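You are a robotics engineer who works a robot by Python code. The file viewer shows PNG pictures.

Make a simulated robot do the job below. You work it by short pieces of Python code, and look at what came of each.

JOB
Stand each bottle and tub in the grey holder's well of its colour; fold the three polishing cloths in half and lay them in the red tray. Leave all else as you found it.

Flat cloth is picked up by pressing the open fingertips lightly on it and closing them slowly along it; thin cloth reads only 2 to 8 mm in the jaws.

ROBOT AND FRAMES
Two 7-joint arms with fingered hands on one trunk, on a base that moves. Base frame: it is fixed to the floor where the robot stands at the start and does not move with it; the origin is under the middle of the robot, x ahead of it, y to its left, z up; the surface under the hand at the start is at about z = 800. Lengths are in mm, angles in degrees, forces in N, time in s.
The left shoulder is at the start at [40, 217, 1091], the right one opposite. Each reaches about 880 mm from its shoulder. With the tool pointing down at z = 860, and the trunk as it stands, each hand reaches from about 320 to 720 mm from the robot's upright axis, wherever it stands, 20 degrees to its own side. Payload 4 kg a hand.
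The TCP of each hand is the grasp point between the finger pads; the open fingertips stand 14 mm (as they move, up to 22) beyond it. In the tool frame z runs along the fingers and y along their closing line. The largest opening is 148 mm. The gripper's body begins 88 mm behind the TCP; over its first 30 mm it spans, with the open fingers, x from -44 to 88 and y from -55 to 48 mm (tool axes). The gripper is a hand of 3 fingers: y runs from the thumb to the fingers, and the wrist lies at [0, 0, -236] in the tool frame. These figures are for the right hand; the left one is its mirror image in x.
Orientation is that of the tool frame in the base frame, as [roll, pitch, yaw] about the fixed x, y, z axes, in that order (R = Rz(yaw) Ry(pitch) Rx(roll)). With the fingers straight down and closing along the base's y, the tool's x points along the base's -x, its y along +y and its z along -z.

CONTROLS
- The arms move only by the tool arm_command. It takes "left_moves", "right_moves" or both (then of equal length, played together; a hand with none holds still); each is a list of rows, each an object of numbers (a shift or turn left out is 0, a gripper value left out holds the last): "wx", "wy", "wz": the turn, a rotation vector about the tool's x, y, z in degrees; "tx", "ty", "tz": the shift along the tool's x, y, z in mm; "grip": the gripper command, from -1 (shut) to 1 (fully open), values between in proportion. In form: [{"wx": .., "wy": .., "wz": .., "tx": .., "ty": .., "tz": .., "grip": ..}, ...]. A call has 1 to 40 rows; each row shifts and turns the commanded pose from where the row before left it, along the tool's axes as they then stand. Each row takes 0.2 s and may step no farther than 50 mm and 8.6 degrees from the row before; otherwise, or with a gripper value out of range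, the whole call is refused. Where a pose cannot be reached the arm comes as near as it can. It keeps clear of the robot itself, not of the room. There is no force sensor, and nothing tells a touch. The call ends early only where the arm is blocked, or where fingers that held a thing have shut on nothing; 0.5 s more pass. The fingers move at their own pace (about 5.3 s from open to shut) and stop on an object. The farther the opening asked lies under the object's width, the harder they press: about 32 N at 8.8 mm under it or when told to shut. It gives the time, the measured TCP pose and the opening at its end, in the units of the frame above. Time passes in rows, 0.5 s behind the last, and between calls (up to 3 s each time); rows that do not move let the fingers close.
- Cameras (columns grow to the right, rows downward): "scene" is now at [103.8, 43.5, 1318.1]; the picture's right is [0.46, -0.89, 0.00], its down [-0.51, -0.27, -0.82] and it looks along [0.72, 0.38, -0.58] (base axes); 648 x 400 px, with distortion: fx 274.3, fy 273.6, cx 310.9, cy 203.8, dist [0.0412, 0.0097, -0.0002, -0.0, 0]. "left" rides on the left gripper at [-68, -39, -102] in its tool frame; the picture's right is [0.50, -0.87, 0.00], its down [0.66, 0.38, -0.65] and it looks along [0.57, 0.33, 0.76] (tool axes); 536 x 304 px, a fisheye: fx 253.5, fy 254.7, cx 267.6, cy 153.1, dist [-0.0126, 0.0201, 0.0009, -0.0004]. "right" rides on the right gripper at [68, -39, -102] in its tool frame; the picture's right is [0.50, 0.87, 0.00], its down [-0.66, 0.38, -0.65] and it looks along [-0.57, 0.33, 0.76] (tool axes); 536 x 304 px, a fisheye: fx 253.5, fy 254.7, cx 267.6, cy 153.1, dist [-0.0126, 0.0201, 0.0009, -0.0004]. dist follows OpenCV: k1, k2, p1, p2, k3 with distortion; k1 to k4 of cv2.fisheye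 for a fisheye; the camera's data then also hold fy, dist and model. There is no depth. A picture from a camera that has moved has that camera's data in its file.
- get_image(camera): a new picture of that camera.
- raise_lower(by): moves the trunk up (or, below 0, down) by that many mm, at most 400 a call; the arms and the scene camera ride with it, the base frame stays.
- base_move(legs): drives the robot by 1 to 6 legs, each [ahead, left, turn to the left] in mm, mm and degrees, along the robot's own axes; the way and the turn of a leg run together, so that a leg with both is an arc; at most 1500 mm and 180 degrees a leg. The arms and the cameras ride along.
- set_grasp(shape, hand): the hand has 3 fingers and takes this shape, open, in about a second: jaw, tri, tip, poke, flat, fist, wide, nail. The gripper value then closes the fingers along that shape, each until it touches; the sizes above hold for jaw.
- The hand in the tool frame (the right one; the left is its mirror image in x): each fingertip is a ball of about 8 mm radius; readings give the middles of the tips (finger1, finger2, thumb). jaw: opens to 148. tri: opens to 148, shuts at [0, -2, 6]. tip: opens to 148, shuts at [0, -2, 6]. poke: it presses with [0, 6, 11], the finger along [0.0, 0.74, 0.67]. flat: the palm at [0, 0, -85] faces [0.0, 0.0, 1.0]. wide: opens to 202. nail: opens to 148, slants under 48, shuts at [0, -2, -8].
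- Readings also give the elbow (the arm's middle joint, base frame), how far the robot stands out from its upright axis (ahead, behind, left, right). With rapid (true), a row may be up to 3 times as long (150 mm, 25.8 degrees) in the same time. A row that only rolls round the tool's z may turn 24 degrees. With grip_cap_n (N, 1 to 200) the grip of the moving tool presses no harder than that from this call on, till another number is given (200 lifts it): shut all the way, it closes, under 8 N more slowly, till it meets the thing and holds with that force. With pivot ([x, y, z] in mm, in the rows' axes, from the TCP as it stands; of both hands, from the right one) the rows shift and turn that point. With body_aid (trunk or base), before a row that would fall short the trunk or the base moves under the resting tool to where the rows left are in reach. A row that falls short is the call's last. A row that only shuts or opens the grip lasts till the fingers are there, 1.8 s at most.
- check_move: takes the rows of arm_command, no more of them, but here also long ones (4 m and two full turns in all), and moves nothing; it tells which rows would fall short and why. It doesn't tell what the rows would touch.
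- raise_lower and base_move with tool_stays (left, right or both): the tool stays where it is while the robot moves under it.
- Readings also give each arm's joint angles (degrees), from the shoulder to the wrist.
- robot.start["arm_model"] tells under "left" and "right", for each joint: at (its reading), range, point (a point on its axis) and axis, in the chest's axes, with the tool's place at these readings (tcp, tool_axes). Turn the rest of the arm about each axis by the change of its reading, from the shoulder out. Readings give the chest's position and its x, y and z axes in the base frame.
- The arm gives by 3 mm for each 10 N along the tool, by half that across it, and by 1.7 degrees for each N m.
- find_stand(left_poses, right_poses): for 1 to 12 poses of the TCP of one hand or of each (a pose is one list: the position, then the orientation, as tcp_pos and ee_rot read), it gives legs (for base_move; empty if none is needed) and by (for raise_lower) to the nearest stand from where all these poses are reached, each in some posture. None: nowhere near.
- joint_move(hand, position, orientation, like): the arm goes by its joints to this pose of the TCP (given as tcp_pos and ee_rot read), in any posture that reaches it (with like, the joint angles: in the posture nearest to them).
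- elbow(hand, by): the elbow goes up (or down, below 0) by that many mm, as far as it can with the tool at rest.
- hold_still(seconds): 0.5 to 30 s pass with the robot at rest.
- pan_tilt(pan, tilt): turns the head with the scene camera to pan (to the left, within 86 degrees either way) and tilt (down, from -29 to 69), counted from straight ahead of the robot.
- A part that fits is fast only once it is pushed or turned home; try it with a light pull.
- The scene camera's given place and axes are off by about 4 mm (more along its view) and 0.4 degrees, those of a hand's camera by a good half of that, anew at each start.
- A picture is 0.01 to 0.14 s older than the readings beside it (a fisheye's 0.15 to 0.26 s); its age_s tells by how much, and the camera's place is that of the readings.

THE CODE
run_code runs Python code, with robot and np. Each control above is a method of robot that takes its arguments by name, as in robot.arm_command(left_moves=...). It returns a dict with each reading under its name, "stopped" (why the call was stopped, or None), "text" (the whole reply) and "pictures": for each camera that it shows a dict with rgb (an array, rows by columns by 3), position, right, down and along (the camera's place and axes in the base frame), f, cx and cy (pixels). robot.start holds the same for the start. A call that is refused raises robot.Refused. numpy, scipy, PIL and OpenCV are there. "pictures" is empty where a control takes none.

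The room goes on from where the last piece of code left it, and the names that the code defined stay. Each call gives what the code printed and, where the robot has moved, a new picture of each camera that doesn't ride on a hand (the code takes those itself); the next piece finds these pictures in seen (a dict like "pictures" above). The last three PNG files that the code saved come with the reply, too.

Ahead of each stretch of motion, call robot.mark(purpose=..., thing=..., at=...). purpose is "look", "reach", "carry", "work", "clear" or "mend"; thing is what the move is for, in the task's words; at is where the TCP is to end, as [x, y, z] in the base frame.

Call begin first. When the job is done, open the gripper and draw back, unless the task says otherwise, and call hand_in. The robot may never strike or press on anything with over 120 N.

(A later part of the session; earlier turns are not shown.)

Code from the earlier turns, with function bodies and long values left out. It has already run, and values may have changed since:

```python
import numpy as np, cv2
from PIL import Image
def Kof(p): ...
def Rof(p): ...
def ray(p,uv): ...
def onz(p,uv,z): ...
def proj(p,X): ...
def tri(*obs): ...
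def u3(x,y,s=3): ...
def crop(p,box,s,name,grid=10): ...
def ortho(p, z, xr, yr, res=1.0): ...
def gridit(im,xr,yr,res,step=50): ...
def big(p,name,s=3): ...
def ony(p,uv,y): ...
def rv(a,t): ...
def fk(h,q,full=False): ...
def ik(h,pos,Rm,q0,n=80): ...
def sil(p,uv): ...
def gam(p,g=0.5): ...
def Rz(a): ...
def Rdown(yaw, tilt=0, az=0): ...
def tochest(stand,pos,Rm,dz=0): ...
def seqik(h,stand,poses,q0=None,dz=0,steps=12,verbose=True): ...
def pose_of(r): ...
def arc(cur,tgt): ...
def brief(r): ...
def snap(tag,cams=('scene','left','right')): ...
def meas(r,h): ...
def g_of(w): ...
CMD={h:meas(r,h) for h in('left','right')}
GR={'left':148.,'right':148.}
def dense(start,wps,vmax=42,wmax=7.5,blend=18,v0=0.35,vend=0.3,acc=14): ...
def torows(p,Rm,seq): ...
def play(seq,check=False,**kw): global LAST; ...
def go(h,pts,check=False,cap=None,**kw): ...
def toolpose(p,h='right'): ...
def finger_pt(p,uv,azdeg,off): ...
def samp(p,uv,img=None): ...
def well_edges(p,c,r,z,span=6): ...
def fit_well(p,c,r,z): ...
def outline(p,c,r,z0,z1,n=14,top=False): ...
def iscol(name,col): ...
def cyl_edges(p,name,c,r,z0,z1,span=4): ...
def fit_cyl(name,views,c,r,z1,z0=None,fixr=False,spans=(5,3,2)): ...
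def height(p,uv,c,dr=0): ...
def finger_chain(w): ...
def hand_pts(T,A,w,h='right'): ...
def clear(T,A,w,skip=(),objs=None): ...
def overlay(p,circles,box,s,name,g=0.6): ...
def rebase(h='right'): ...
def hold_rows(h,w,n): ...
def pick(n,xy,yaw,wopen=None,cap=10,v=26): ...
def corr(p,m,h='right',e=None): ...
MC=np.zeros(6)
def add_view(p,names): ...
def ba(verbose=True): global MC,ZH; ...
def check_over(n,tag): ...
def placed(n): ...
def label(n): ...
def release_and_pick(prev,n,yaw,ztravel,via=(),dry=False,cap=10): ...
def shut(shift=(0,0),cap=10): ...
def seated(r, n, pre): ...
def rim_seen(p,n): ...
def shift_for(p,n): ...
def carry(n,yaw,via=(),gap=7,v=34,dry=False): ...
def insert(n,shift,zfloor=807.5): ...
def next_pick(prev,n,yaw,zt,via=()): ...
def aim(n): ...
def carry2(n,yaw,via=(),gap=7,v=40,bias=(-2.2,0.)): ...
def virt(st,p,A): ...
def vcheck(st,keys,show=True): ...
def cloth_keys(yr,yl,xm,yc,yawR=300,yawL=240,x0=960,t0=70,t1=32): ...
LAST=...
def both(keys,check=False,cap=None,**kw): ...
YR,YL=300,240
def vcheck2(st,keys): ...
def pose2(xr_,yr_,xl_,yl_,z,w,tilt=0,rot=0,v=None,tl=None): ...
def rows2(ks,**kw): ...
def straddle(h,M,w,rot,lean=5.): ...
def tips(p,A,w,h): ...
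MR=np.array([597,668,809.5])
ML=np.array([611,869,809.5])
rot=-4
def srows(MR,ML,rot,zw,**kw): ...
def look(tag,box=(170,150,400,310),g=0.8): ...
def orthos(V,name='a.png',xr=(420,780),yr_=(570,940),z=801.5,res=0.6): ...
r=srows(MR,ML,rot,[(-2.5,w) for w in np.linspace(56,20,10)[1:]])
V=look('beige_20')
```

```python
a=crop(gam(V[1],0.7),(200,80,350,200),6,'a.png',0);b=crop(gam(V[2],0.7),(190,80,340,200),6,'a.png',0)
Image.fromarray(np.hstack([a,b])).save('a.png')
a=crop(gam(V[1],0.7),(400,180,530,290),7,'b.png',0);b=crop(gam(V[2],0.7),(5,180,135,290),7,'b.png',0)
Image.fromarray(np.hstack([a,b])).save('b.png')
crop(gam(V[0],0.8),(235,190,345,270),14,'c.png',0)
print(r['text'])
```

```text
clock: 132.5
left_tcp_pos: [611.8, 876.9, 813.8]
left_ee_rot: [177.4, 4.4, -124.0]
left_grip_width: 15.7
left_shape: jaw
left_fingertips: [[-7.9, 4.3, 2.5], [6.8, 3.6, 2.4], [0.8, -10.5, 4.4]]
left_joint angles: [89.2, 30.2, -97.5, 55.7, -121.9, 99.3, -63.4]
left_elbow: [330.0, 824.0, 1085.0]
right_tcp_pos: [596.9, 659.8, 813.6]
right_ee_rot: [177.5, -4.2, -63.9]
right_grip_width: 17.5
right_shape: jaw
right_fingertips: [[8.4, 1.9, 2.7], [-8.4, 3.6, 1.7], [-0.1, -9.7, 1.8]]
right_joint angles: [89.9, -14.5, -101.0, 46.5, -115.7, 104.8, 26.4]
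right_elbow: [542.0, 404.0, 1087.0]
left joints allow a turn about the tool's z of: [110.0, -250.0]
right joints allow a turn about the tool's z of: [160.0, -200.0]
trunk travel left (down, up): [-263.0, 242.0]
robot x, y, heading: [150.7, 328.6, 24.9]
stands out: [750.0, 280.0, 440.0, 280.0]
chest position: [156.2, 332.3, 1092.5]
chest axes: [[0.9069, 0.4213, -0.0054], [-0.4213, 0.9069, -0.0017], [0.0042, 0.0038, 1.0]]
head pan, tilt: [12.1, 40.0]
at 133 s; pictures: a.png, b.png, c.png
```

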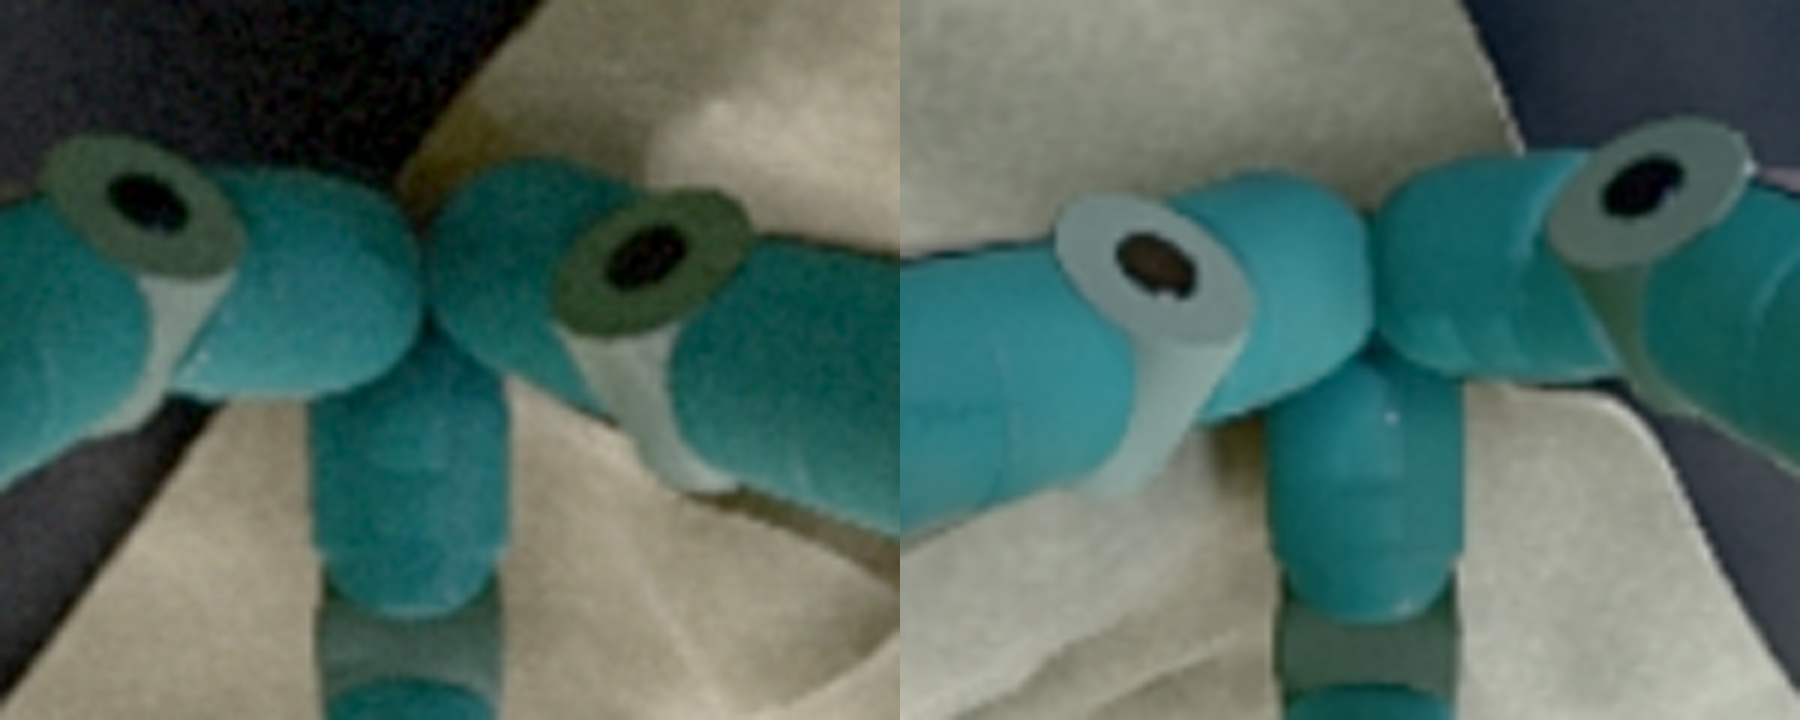

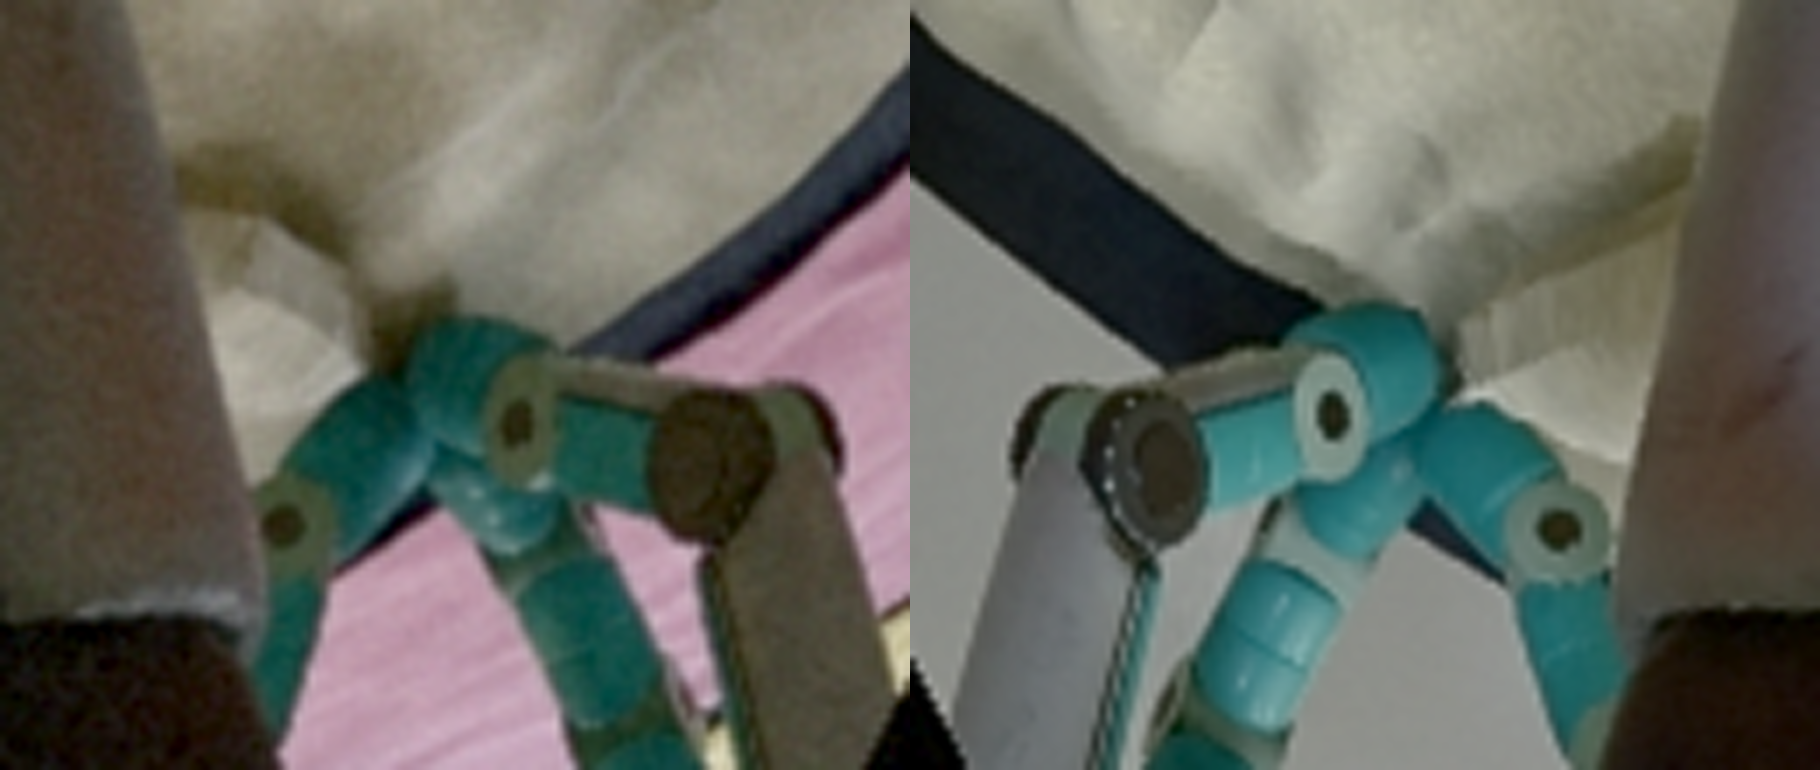

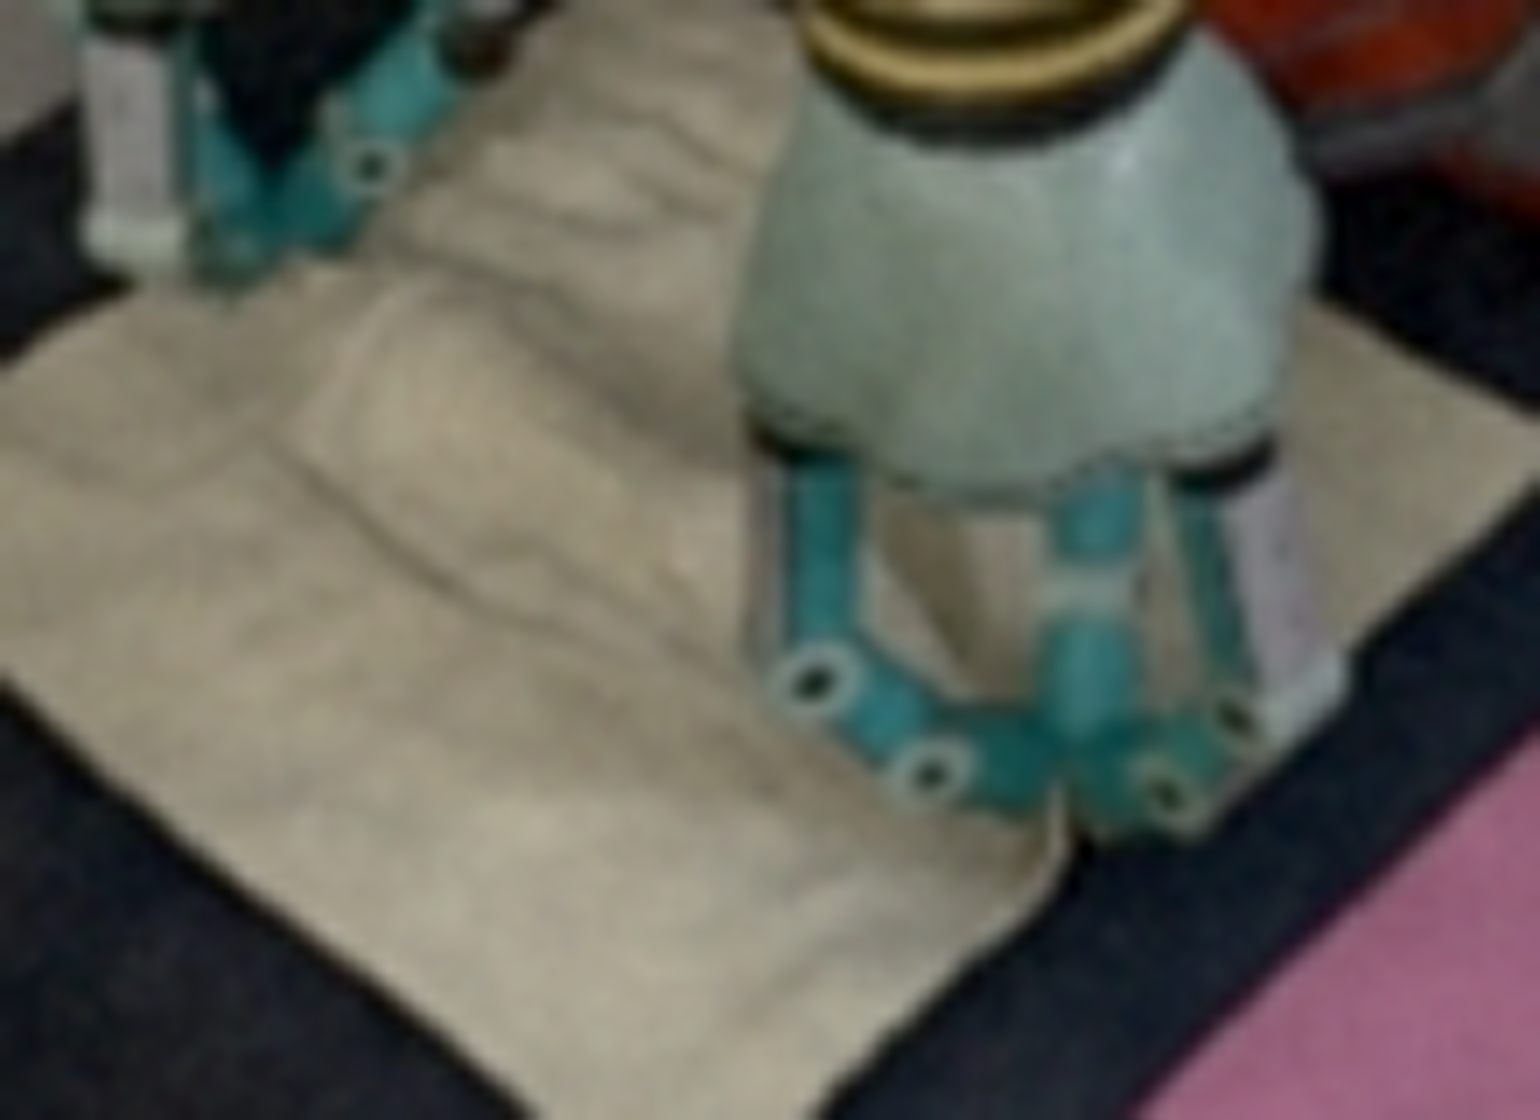

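```python
r=srows(MR,ML,rot,[(-2.5,14),(-2.5,8),(-2.2,0),(-2.0,0),(-2.0,0)],grip_cap_n=25)
print(r['left_fingertips'],r['right_fingertips'])
if not r['stopped']:
    r=srows(MR,ML,rot,[(1,0),(6,0),(12,0),(18,0)])
    print(r['left_fingertips'],r['right_fingertips'])
V=look('beige_lift');
a=crop(gam(V[1],0.7),(400,170,530,290),7,'c.png',0);b=crop(gam(V[2],0.7),(5,170,135,290),7,'c.png',0)
Image.fromarray(np.hstack([a,b])).save('c.png')
```

```text
t 134.0 5 rows right at [597.3 664.9 813.7] off [ 0.5  0.4 -0.1] ang [0.1 0.1 0. ] w 11.5 q [90, -16, -101, 44, -116, 105, 25] elb [536.0, 410.0, 1086.0] chest [156.1, 332.2, 1092.5]
t 134.0 5 rows left at [611.3 871.6 813.5] off [ 0.1 -0.9 -0.3] ang [0.1 0.  0.1] w 13.6 q [89, 30, -98, 57, -122, 99, -62] elb [329.0, 824.0, 1085.0] chest [156.1, 332.2, 1092.5]
[[-8.1, 4.5, 1.7], [7.5, 3.2, 1.9], [0.2, -8.0, 2.2]] [[8.2, 3.2, 3.4], [-7.2, 2.6, 2.5], [-0.1, -5.6, 1.8]]
t 135.3 4 rows right at [596.3 665.3 833.2] off [-0.5  0.8 -0.6] ang [0.1 0.1 0.1] w 11.5 q [92, -16, -101, 45, -115, 107, 25] elb [537.0, 409.0, 1099.0] chest [156.1, 332.4, 1092.5]
t 135.3 4 rows left at [610.8 871.8 833.2] off [-0.4 -0.7 -0.6] ang [0.  0.1 0.1] w 13.6 q [91, 31, -98, 58, -122, 101, -63] elb [328.0, 826.0, 1097.0] chest [156.1, 332.4, 1092.5]
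[[-8.1, 4.5, 1.7], [7.5, 3.2, 1.9], [0.3, -8.6, 2.9]] [[8.2, 3.2, 3.4], [-7.2, 2.6, 2.5], [-0.2, -5.3, 2.4]]
at 135 s; pictures: scene, b.png, a.png, c.png
```

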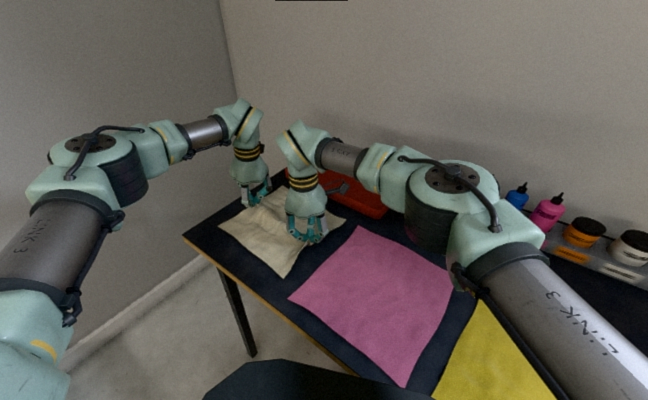

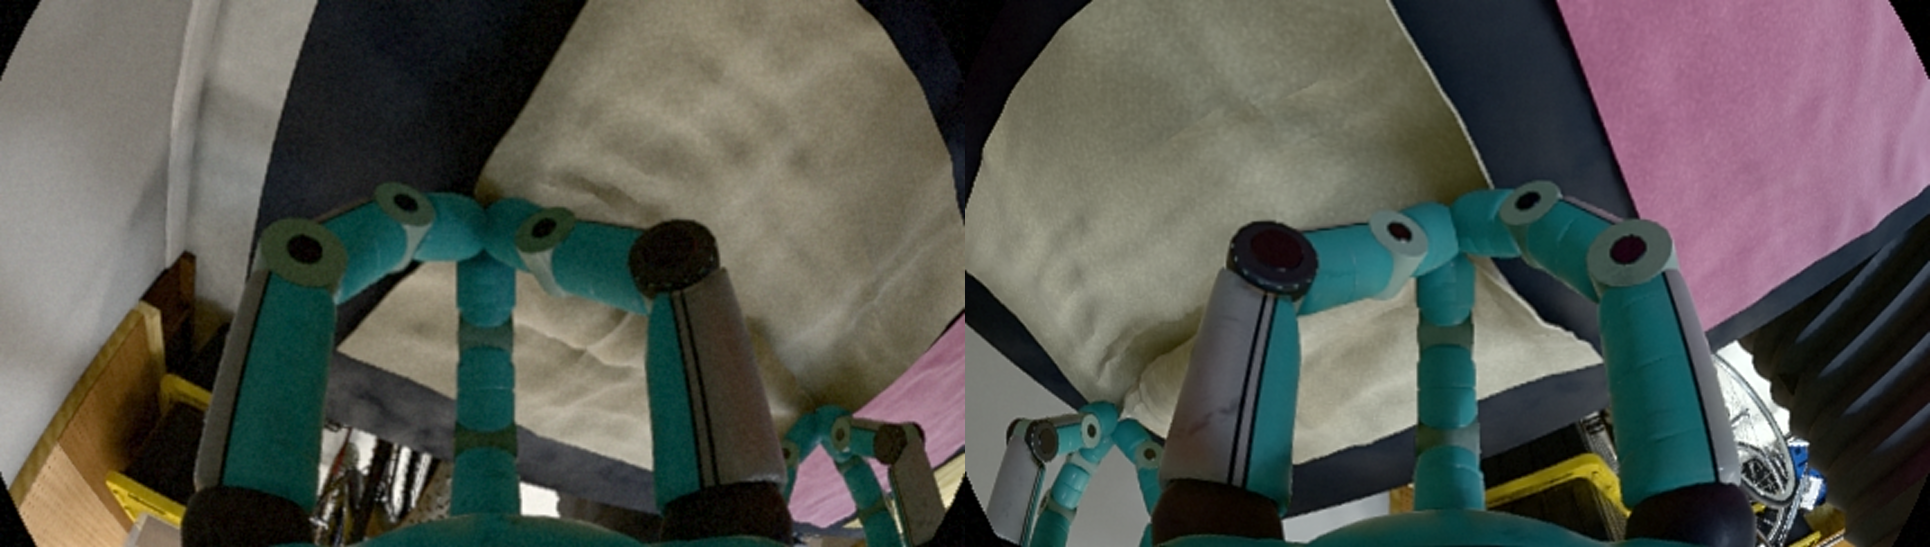

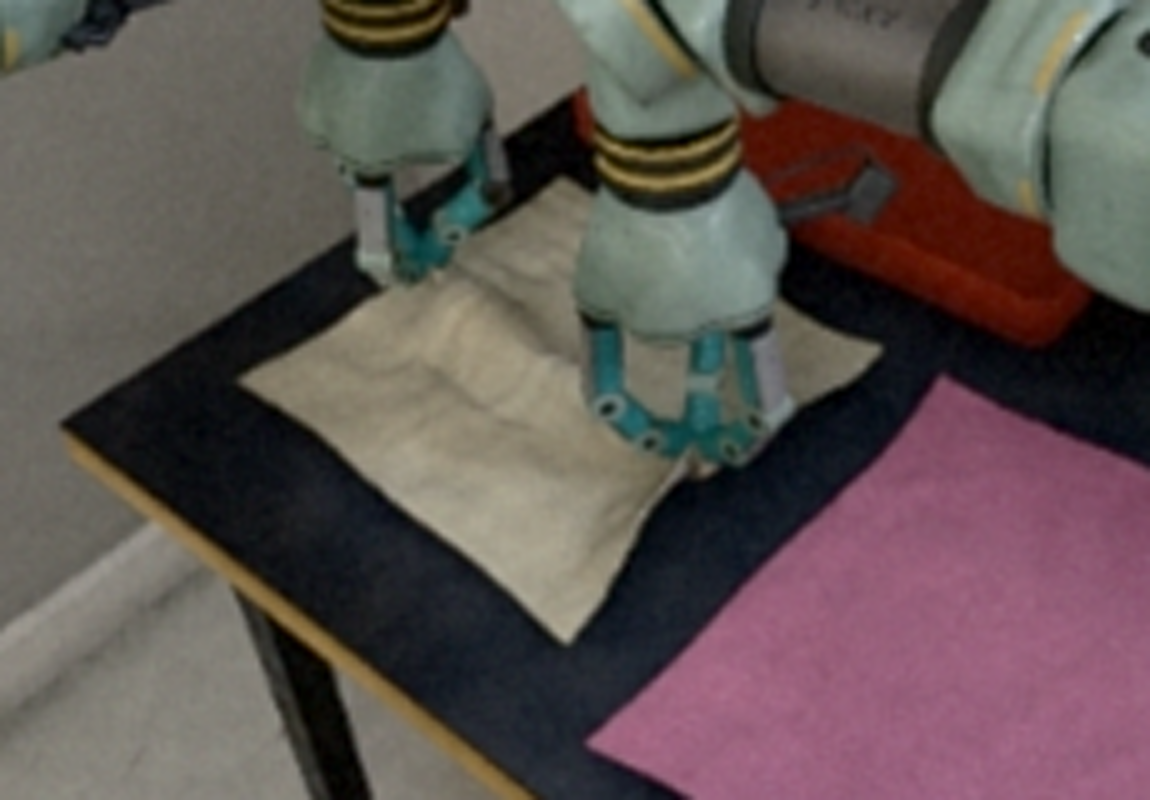

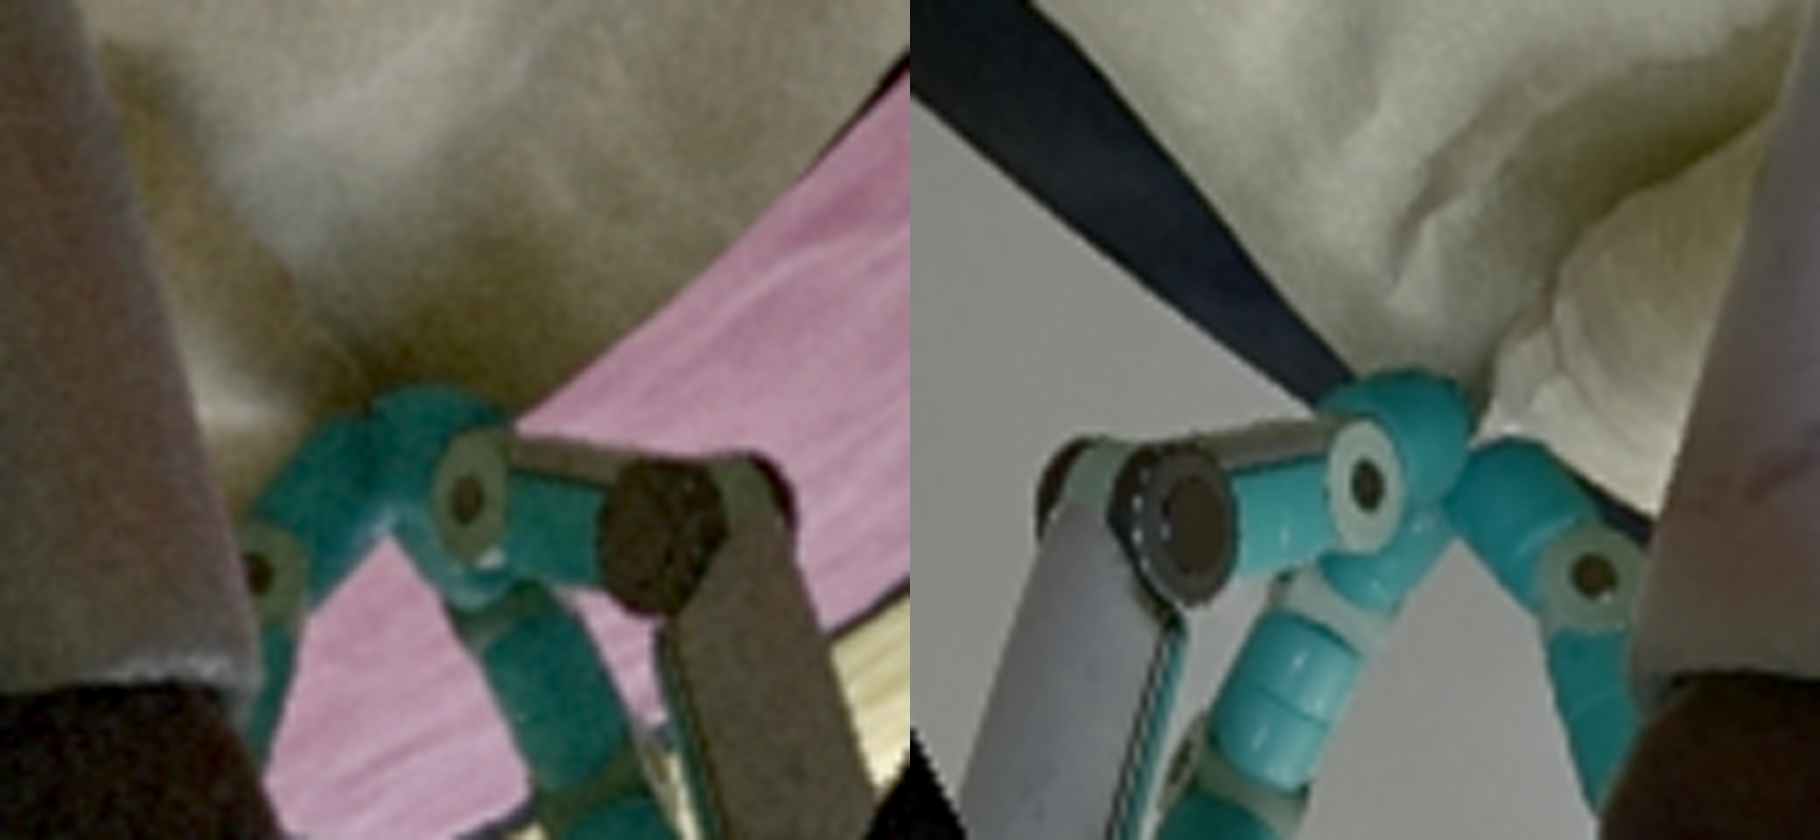

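```python
def lift_seq(dz,ease=2.0,vmax=20,shift=(0,0)):
    pr,Ar=CMD['right'];pl,Al=CMD['left'];u=(pl-pr)/np.linalg.norm(pl-pr);s=np.r_[shift,dz]
    return dense({h:(*CMD[h],0.) for h in('right','left')},[{'right':(pr+s+ease*u,Ar,0.),'left':(pl+s-ease*u,Al,0.)}],vmax=vmax,acc=4)
seq=lift_seq(135,2.0,18)
c=play(seq,check=True)
if 'every row is in reach' in c['text']:
    robot.mark(purpose="work",thing="beige polishing cloth (fold in half)",at=[float(x) for x in seq['right'][-1][0]])
    r=play(seq)
    V=look('beige_hang',(170,110,400,300))
```

```text
12 rows; every row is in reach
left fingertips at the last pose, as now bent (base frame): [[613.0, 879.0, 968.0], [604.0, 866.0, 966.0], [617.0, 866.0, 966.0]]
right fingertips at the last pose, as now bent (base frame): [[597.0, 658.0, 966.0], [592.0, 672.0, 966.0], [601.0, 669.0, 966.0]]
t 138.9 12 rows right at [596.7 666.8 968.6] off [-0.2  0.3 -0.2] ang [0.1 0.1 0.1] w 11.5 q [106, -18, -102, 37, -109, 120, 12] elb [514.0, 415.0, 1183.0] chest [156.2, 332.4, 1092.5]
t 138.9 12 rows left at [611.4 869.7 968.6] off [ 0.3 -0.8 -0.2] ang [0.  0.1 0. ] w 13.6 q [106, 28, -103, 53, -119, 115, -73] elb [329.0, 811.0, 1180.0] chest [156.2, 332.4, 1092.5]
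at 139 s; pictures: scene, b.png, a.png
```

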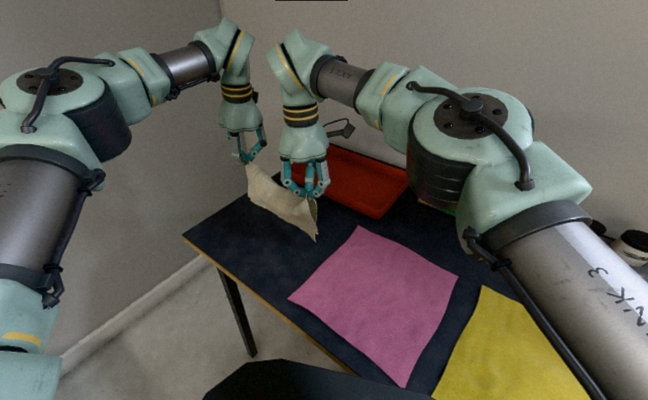

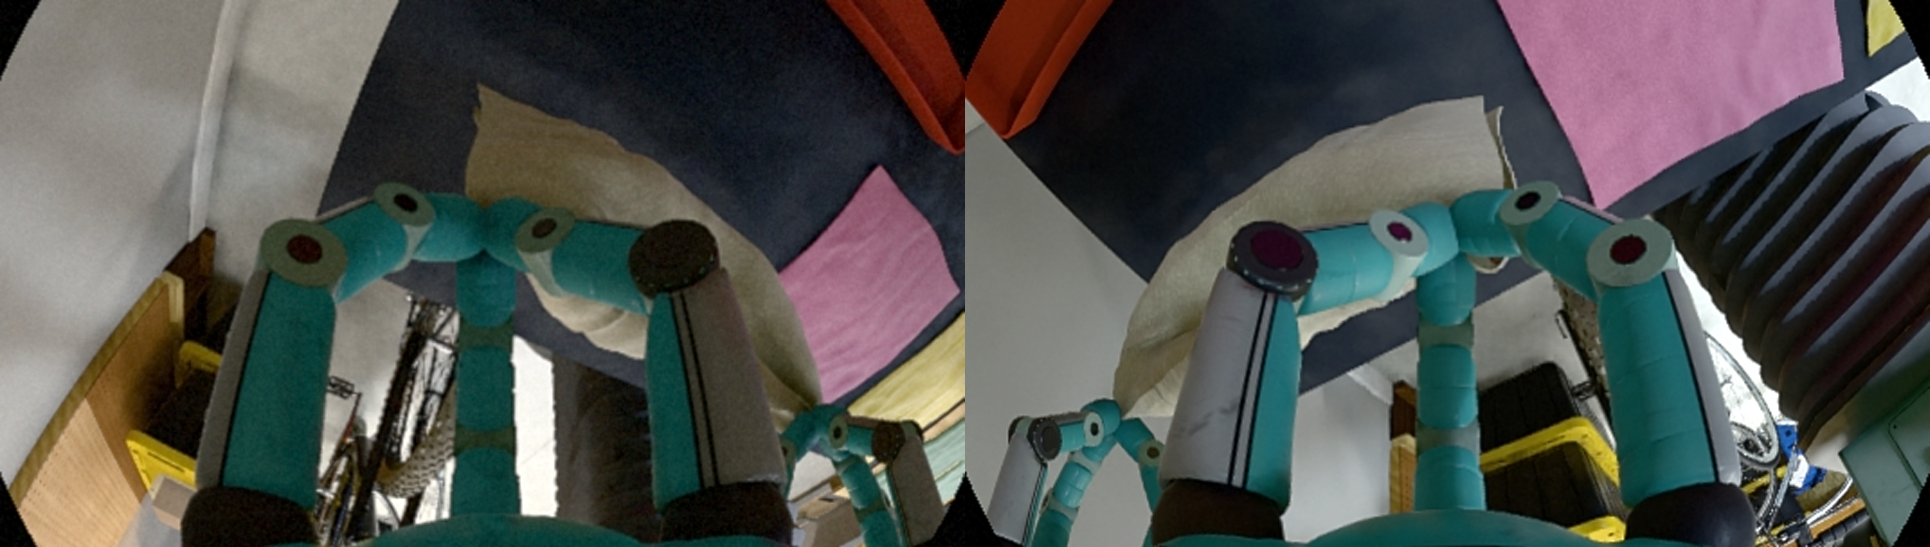

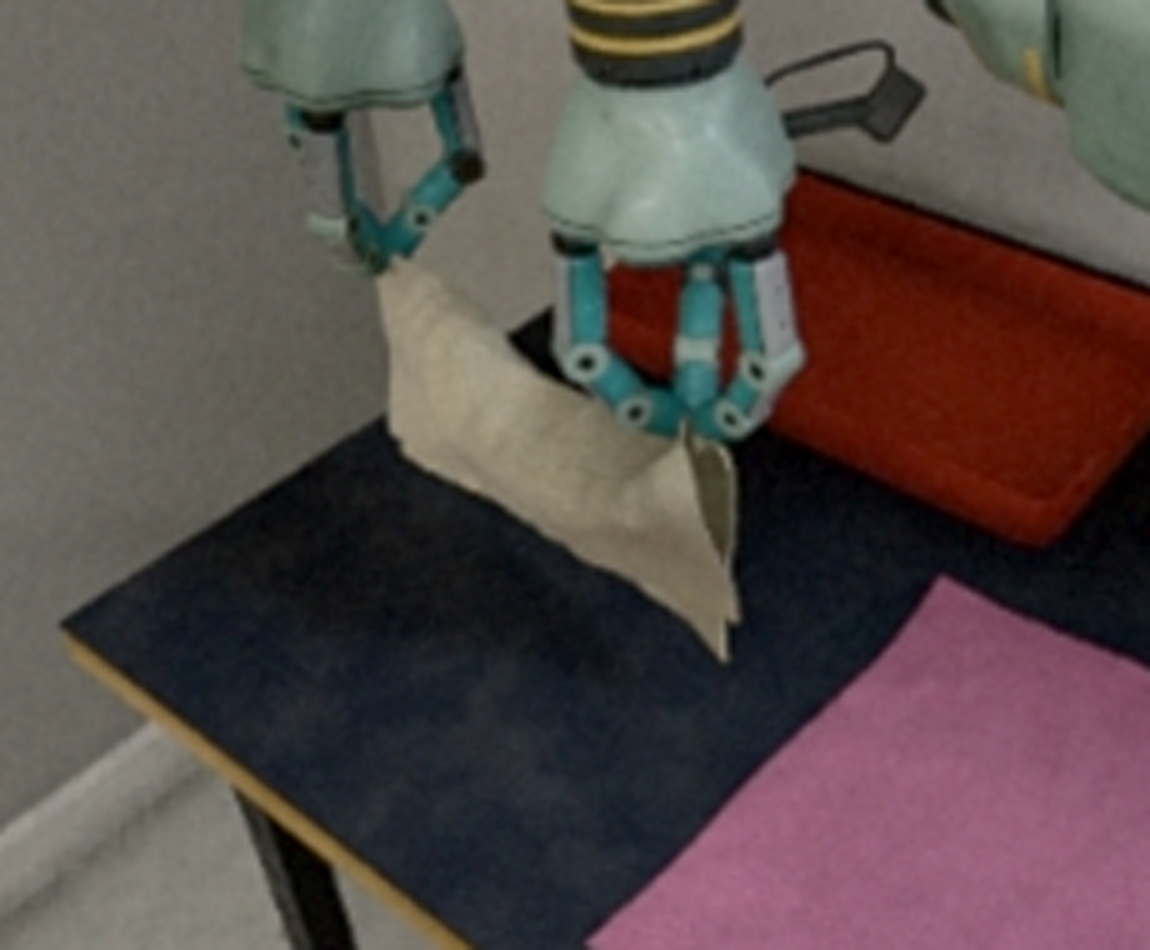

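```python
Sx,Lx,Rx=V;Rx=corr(Rx,MC)
def sc(x,y,box=(170,110),s=5): return np.array([box[0]+(x+.5)/s-.5,box[1]+(y+.5)/s-.5])
def hl(x,y): return u3(x,y,1.8)
def hr(x,y): return u3(x-965,y,1.8)
print('right near',tri((Sx,sc(725,661)),(Rx,hr(1501,107))),'right far',tri((Sx,sc(740,622)),(Rx,hr(1482,97))))
print('left a',tri((Sx,sc(389,432)),(Lx,hl(479,84))),'left b',tri((Sx,sc(403,455)),(Lx,hl(479,84))))
def onx(p,uv,x):
    d=ray(p,uv);o=p['position'];return (o+d*(x-o[0])/d[0]).round()
print('near bottom edge',[onx(Sx,sc(*uv),x).tolist() for uv,x in [((403,455),607),((520,520),603),((620,575),598),((725,661),593)]])
print('fold',[onx(Sx,sc(*uv),x).tolist() for uv,x in [((395,260),611),((480,325),606),((550,380),603)]])
a=crop(gam(Lx,0.7),(220,20,420,220),4,'c.png',0);b=crop(gam(Rx,0.7),(150,20,350,220),4,'c.png',0)
Image.fromarray(np.hstack([a,b])).save('c.png')
```

```text
right near (array([579.9, 635.9, 848.2]), [[-0.1, -0.0], [0.1, -0.1]]) right far (array([594.3, 639.7, 859.5]), [[-0.6, -0.2], [0.8, -1.3]])
left a (array([615.6, 888.8, 835.1]), [[1.3, 0.0], [-3.5, 1.3]]) left b (array([614.7, 885.6, 820.8]), [[-0.1, -0.0], [0.4, -0.1]])
near bottom edge [[607.0, 875.0, 831.0], [603.0, 784.0, 836.0], [598.0, 712.0, 843.0], [593.0, 645.0, 830.0]]
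fold [[611.0, 858.0, 960.0], [606.0, 798.0, 949.0], [603.0, 753.0, 939.0]]
at 139 s; pictures: c.png
```

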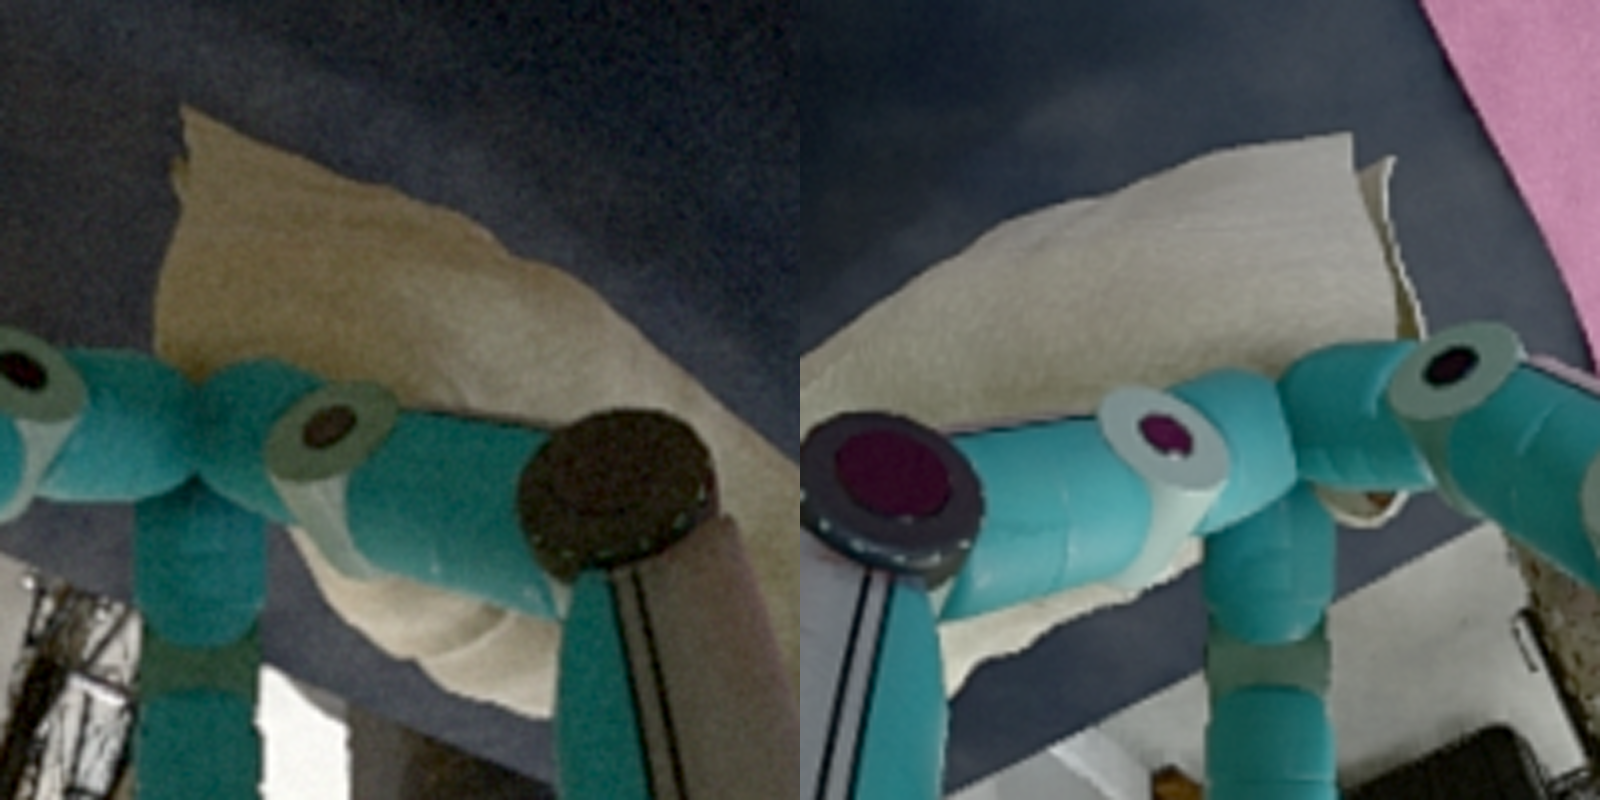

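```python
TRAY=dict(x0=774,x1=998,y0=569,y1=904,t=7,z=834)
def tray_clear(p,A,w,h,floor=812):
    X,rad=hand_pts(p,A,w,h);T=TRAY;best=999
    for lo,hi in (((T['x0'],T['y0'],800),(T['x0']+T['t'],T['y1'],T['z'])),((T['x1']-T['t'],T['y0'],800),(T['x1'],T['y1'],T['z'])),((T['x0'],T['y0'],800),(T['x1'],T['y0']+T['t'],T['z'])),((T['x0'],T['y1']-T['t'],800),(T['x1'],T['y1'],T['z'])),((T['x0'],T['y0'],790),(T['x1'],T['y1'],floor))):
        d=np.linalg.norm(np.maximum(np.maximum(np.array(lo)-X,X-np.array(hi)),0),axis=1)-rad;best=min(best,d.min())
    return round(float(best),1)
def tilted(h,tilt,az=None):
    az={'right':33,'left':18}[h] if az is None else az
    lean=5*max(0,1-tilt/70)
    ax=np.array([np.sin(np.radians(az)),-np.cos(np.radians(az)),0])
    return rv(ax,np.radians(tilt))@Rdown(YR if h=='right' else YL,lean,270 if h=='right' else 90)
for yR in (615,625,635):
  for (x,z,t) in ((860,856,44),(828,845,34),(822,848,32),(815,852,30)):
    print(yR,x,z,t,[tray_clear(np.array([x,yR+(200 if h=='left' else 0),z]),tilted(h,t),w,h) for h in('right','left') for w in (10,40)])
cur=pose_of(LAST)
for st in ((164,333,14),(164,333,12),(164,333,16)):
  for yR in (625,):
    K=[{h:((x,yR+(200 if h=='left' else 0),z),tilted(h,t)) for h in('right','left')} for x,z,t in ((700,985,20),(800,995,45),(950,980,72),(958,955,74),(935,918,66),(900,882,55),(860,857,44),(825,847,33))]
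    vcheck(st,K,False)
    for h in('right','left'): print(h,[int(np.linalg.norm(tochest(st,np.array(k[h][0])-236*k[h][1][:,2],np.eye(3),4)[0]-[36,-218.6 if h=='right' else 214.6,1])) for k in K])
```

```text
615 860 856 44 [8.7, 1.7, 13.9, 7.4]
615 828 845 34 [2.1, -5.4, -2.6, -9.1]
615 822 848 32 [5.8, -2.1, -0.5, -8.0]
615 815 852 30 [8.8, 1.5, 1.4, -6.3]
625 860 856 44 [12.4, 5.1, 13.9, 7.4]
625 828 845 34 [7.2, -0.6, -2.6, -9.1]
625 822 848 32 [7.5, 1.1, -0.5, -8.0]
625 815 852 30 [8.8, 1.5, 1.4, -6.3]
635 860 856 44 [16.4, 9.6, 13.9, 7.4]
635 828 845 34 [7.5, 0.5, -2.6, -9.1]
635 822 848 32 [7.5, 1.1, -0.5, -8.0]
635 815 852 30 [8.8, 1.5, 1.4, -6.3]
(164, 333, 14) every row is in reach
right [608, 578, 628, 635, 629, 624, 624, 634]
left [539, 540, 621, 629, 619, 608, 598, 597]
(164, 333, 12) every row is in reach
right [614, 585, 636, 643, 636, 632, 631, 641]
left [532, 533, 614, 622, 612, 600, 590, 590]
(164, 333, 16) every row is in reach
right [601, 571, 621, 628, 621, 617, 617, 626]
left [546, 547, 628, 637, 627, 615, 605, 605]
at 139 s; pictures: scene
```

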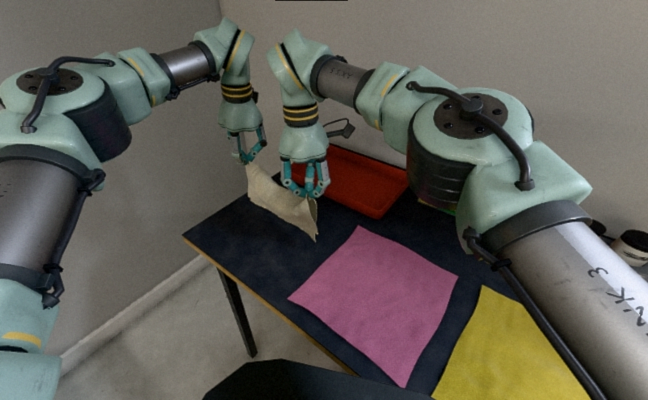

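```python
st=(164,333,15)
def wd(h,p,A,st=st): return np.linalg.norm(tochest(st,np.array(p)-236*A[:,2],np.eye(3),4)[0]-[36,-218.6 if h=='right' else 214.6,1])
def mintilt(h,p,lim=630,st=st):
    for t in range(0,86):
        if wd(h,p,tilted(h,t),st)<=lim: return t
    return 99
for x in (820,830,840,850):
    for z in (836,842,848,854):
        o=[]
        for h,y in (('right',632),('left',832)):
            p=np.array([x,y,z],float);t=mintilt(h,p);o.append((t,tray_clear(p,tilted(h,t),10,h),tray_clear(p+[0,0,5],tilted(h,t),36,h)))
        print(x,z,o)
print([(x,mintilt('right',(x,628,z),636),mintilt('left',(x,828,z),636)) for x,z in ((950,975),(960,955),(965,955),(935,918),(900,880))])
```

```text
820 836 [(34, -4.4, -5.7), (25, -7.5, -9.9)]
820 842 [(34, 1.0, -0.2), (24, -2.1, -4.5)]
820 848 [(34, 6.0, 5.0), (24, 3.3, 0.8)]
820 854 [(34, 11.5, 10.4), (24, 8.2, 6.2)]
830 836 [(36, 0.1, -1.1), (27, -4.1, -5.7)]
830 842 [(36, 5.0, 3.7), (27, 0.8, -0.8)]
830 848 [(36, 10.4, 8.8), (27, 6.3, 4.1)]
830 854 [(36, 15.5, 14.3), (27, 11.4, 8.8)]
840 836 [(39, 0.4, -1.0), (30, -2.5, -2.4)]
840 842 [(39, 5.5, 3.8), (30, 2.6, 2.6)]
840 848 [(38, 11.4, 9.0), (30, 8.2, 7.7)]
840 854 [(38, 16.6, 14.1), (30, 13.5, 12.6)]
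850 836 [(41, -0.8, -1.8), (33, 1.1, -0.8)]
850 842 [(41, 4.2, 2.8), (33, 4.5, 5.1)]
850 848 [(41, 9.8, 7.8), (33, 9.2, 10.2)]
850 854 [(41, 15.0, 12.8), (32, 15.5, 16.3)]
[(950, 66, 65), (960, 74, 75), (965, 99, 99), (935, 61, 59), (900, 50, 45)]
at 139 s; pictures: none, as the robot has not moved
```

```python
robot.mark(purpose="carry",thing="beige polishing cloth",at=[830,630,849])
leg=arc(pose_of(LAST),(164,333,15));print(leg)
r=robot.base_move(legs=[leg]);LAST=r;brief(r)
for h in('left','right'): rebase(h)
def pair(x,yR,z,tR,tL,sep=201,w=0.,v=None):
    k={'right':(np.array([x,yR,z],float),tilted('right',tR),w),'left':(np.array([x,yR+sep,z],float),tilted('left',tL),w)}
    if v: k['v']=v
    return k
def run(wps,purpose=None,thing=None,at=None,**kw):
    seq=dense({h:(*CMD[h],GR[h]) for h in('right','left')},wps,**kw)
    c=play(seq,check=True)
    if 'every row is in reach' not in c['text']: return None
    if purpose: robot.mark(purpose=purpose,thing=thing,at=[float(x) for x in (seq['right'][-1][0] if at is None else at)])
    return play(seq)
r=run([pair(745,610,997,22,20),pair(830,628,997,44,42),pair(948,628,975,70,70)],vmax=26,wmax=6,blend=20,acc=4)
if r: V=look('beige_over',(200,100,430,290))
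```

```text
[14.020591477625263, -0.4025009868607007, -9.899999999999999]
t 140.9 stopped None base [163.7, 329.8, 15.0] chest [169.3, 336.1, 1092.5]
  left [709.1, 788.4, 968.8] [177.4, 4.4, -133.8] w 13.6 q [106, 28, -103, 53, -119, 115, -73] elb [421.0, 778.0, 1180.0]
  right [659.9, 590.8, 968.4] [177.6, -4.3, -73.6] w 11.5 q [106, -18, -102, 37, -109, 120, 12] elb [537.0, 356.0, 1183.0]
19 rows; every row is in reach
left fingertips at the last pose, as now bent (base frame): [[948.0, 837.0, 977.0], [949.0, 826.0, 967.0], [954.0, 824.0, 979.0]]
right fingertips at the last pose, as now bent (base frame): [[954.0, 622.0, 971.0], [946.0, 635.0, 973.0], [952.0, 630.0, 979.0]]
t 145.4 19 rows right at [948.5 627.5 974.4] off [ 0.5 -0.5 -0.6] ang [ 0.4  0.1 -0.2] w 11.5 q [87, -3, -90, 43, -158, 38, 56] elb [597.0, 275.0, 1072.0] chest [170.5, 335.3, 1092.5]
t 145.4 19 rows left at [949.3 829.1 974.1] off [ 1.3  0.1 -0.9] ang [-0.2 -0.2 -0.1] w 13.3 q [82, 22, -76, 42, -156, 36, -10] elb [453.0, 749.0, 1055.0] chest [170.5, 335.3, 1092.5]
at 146 s; pictures: scene, b.png, a.png
```

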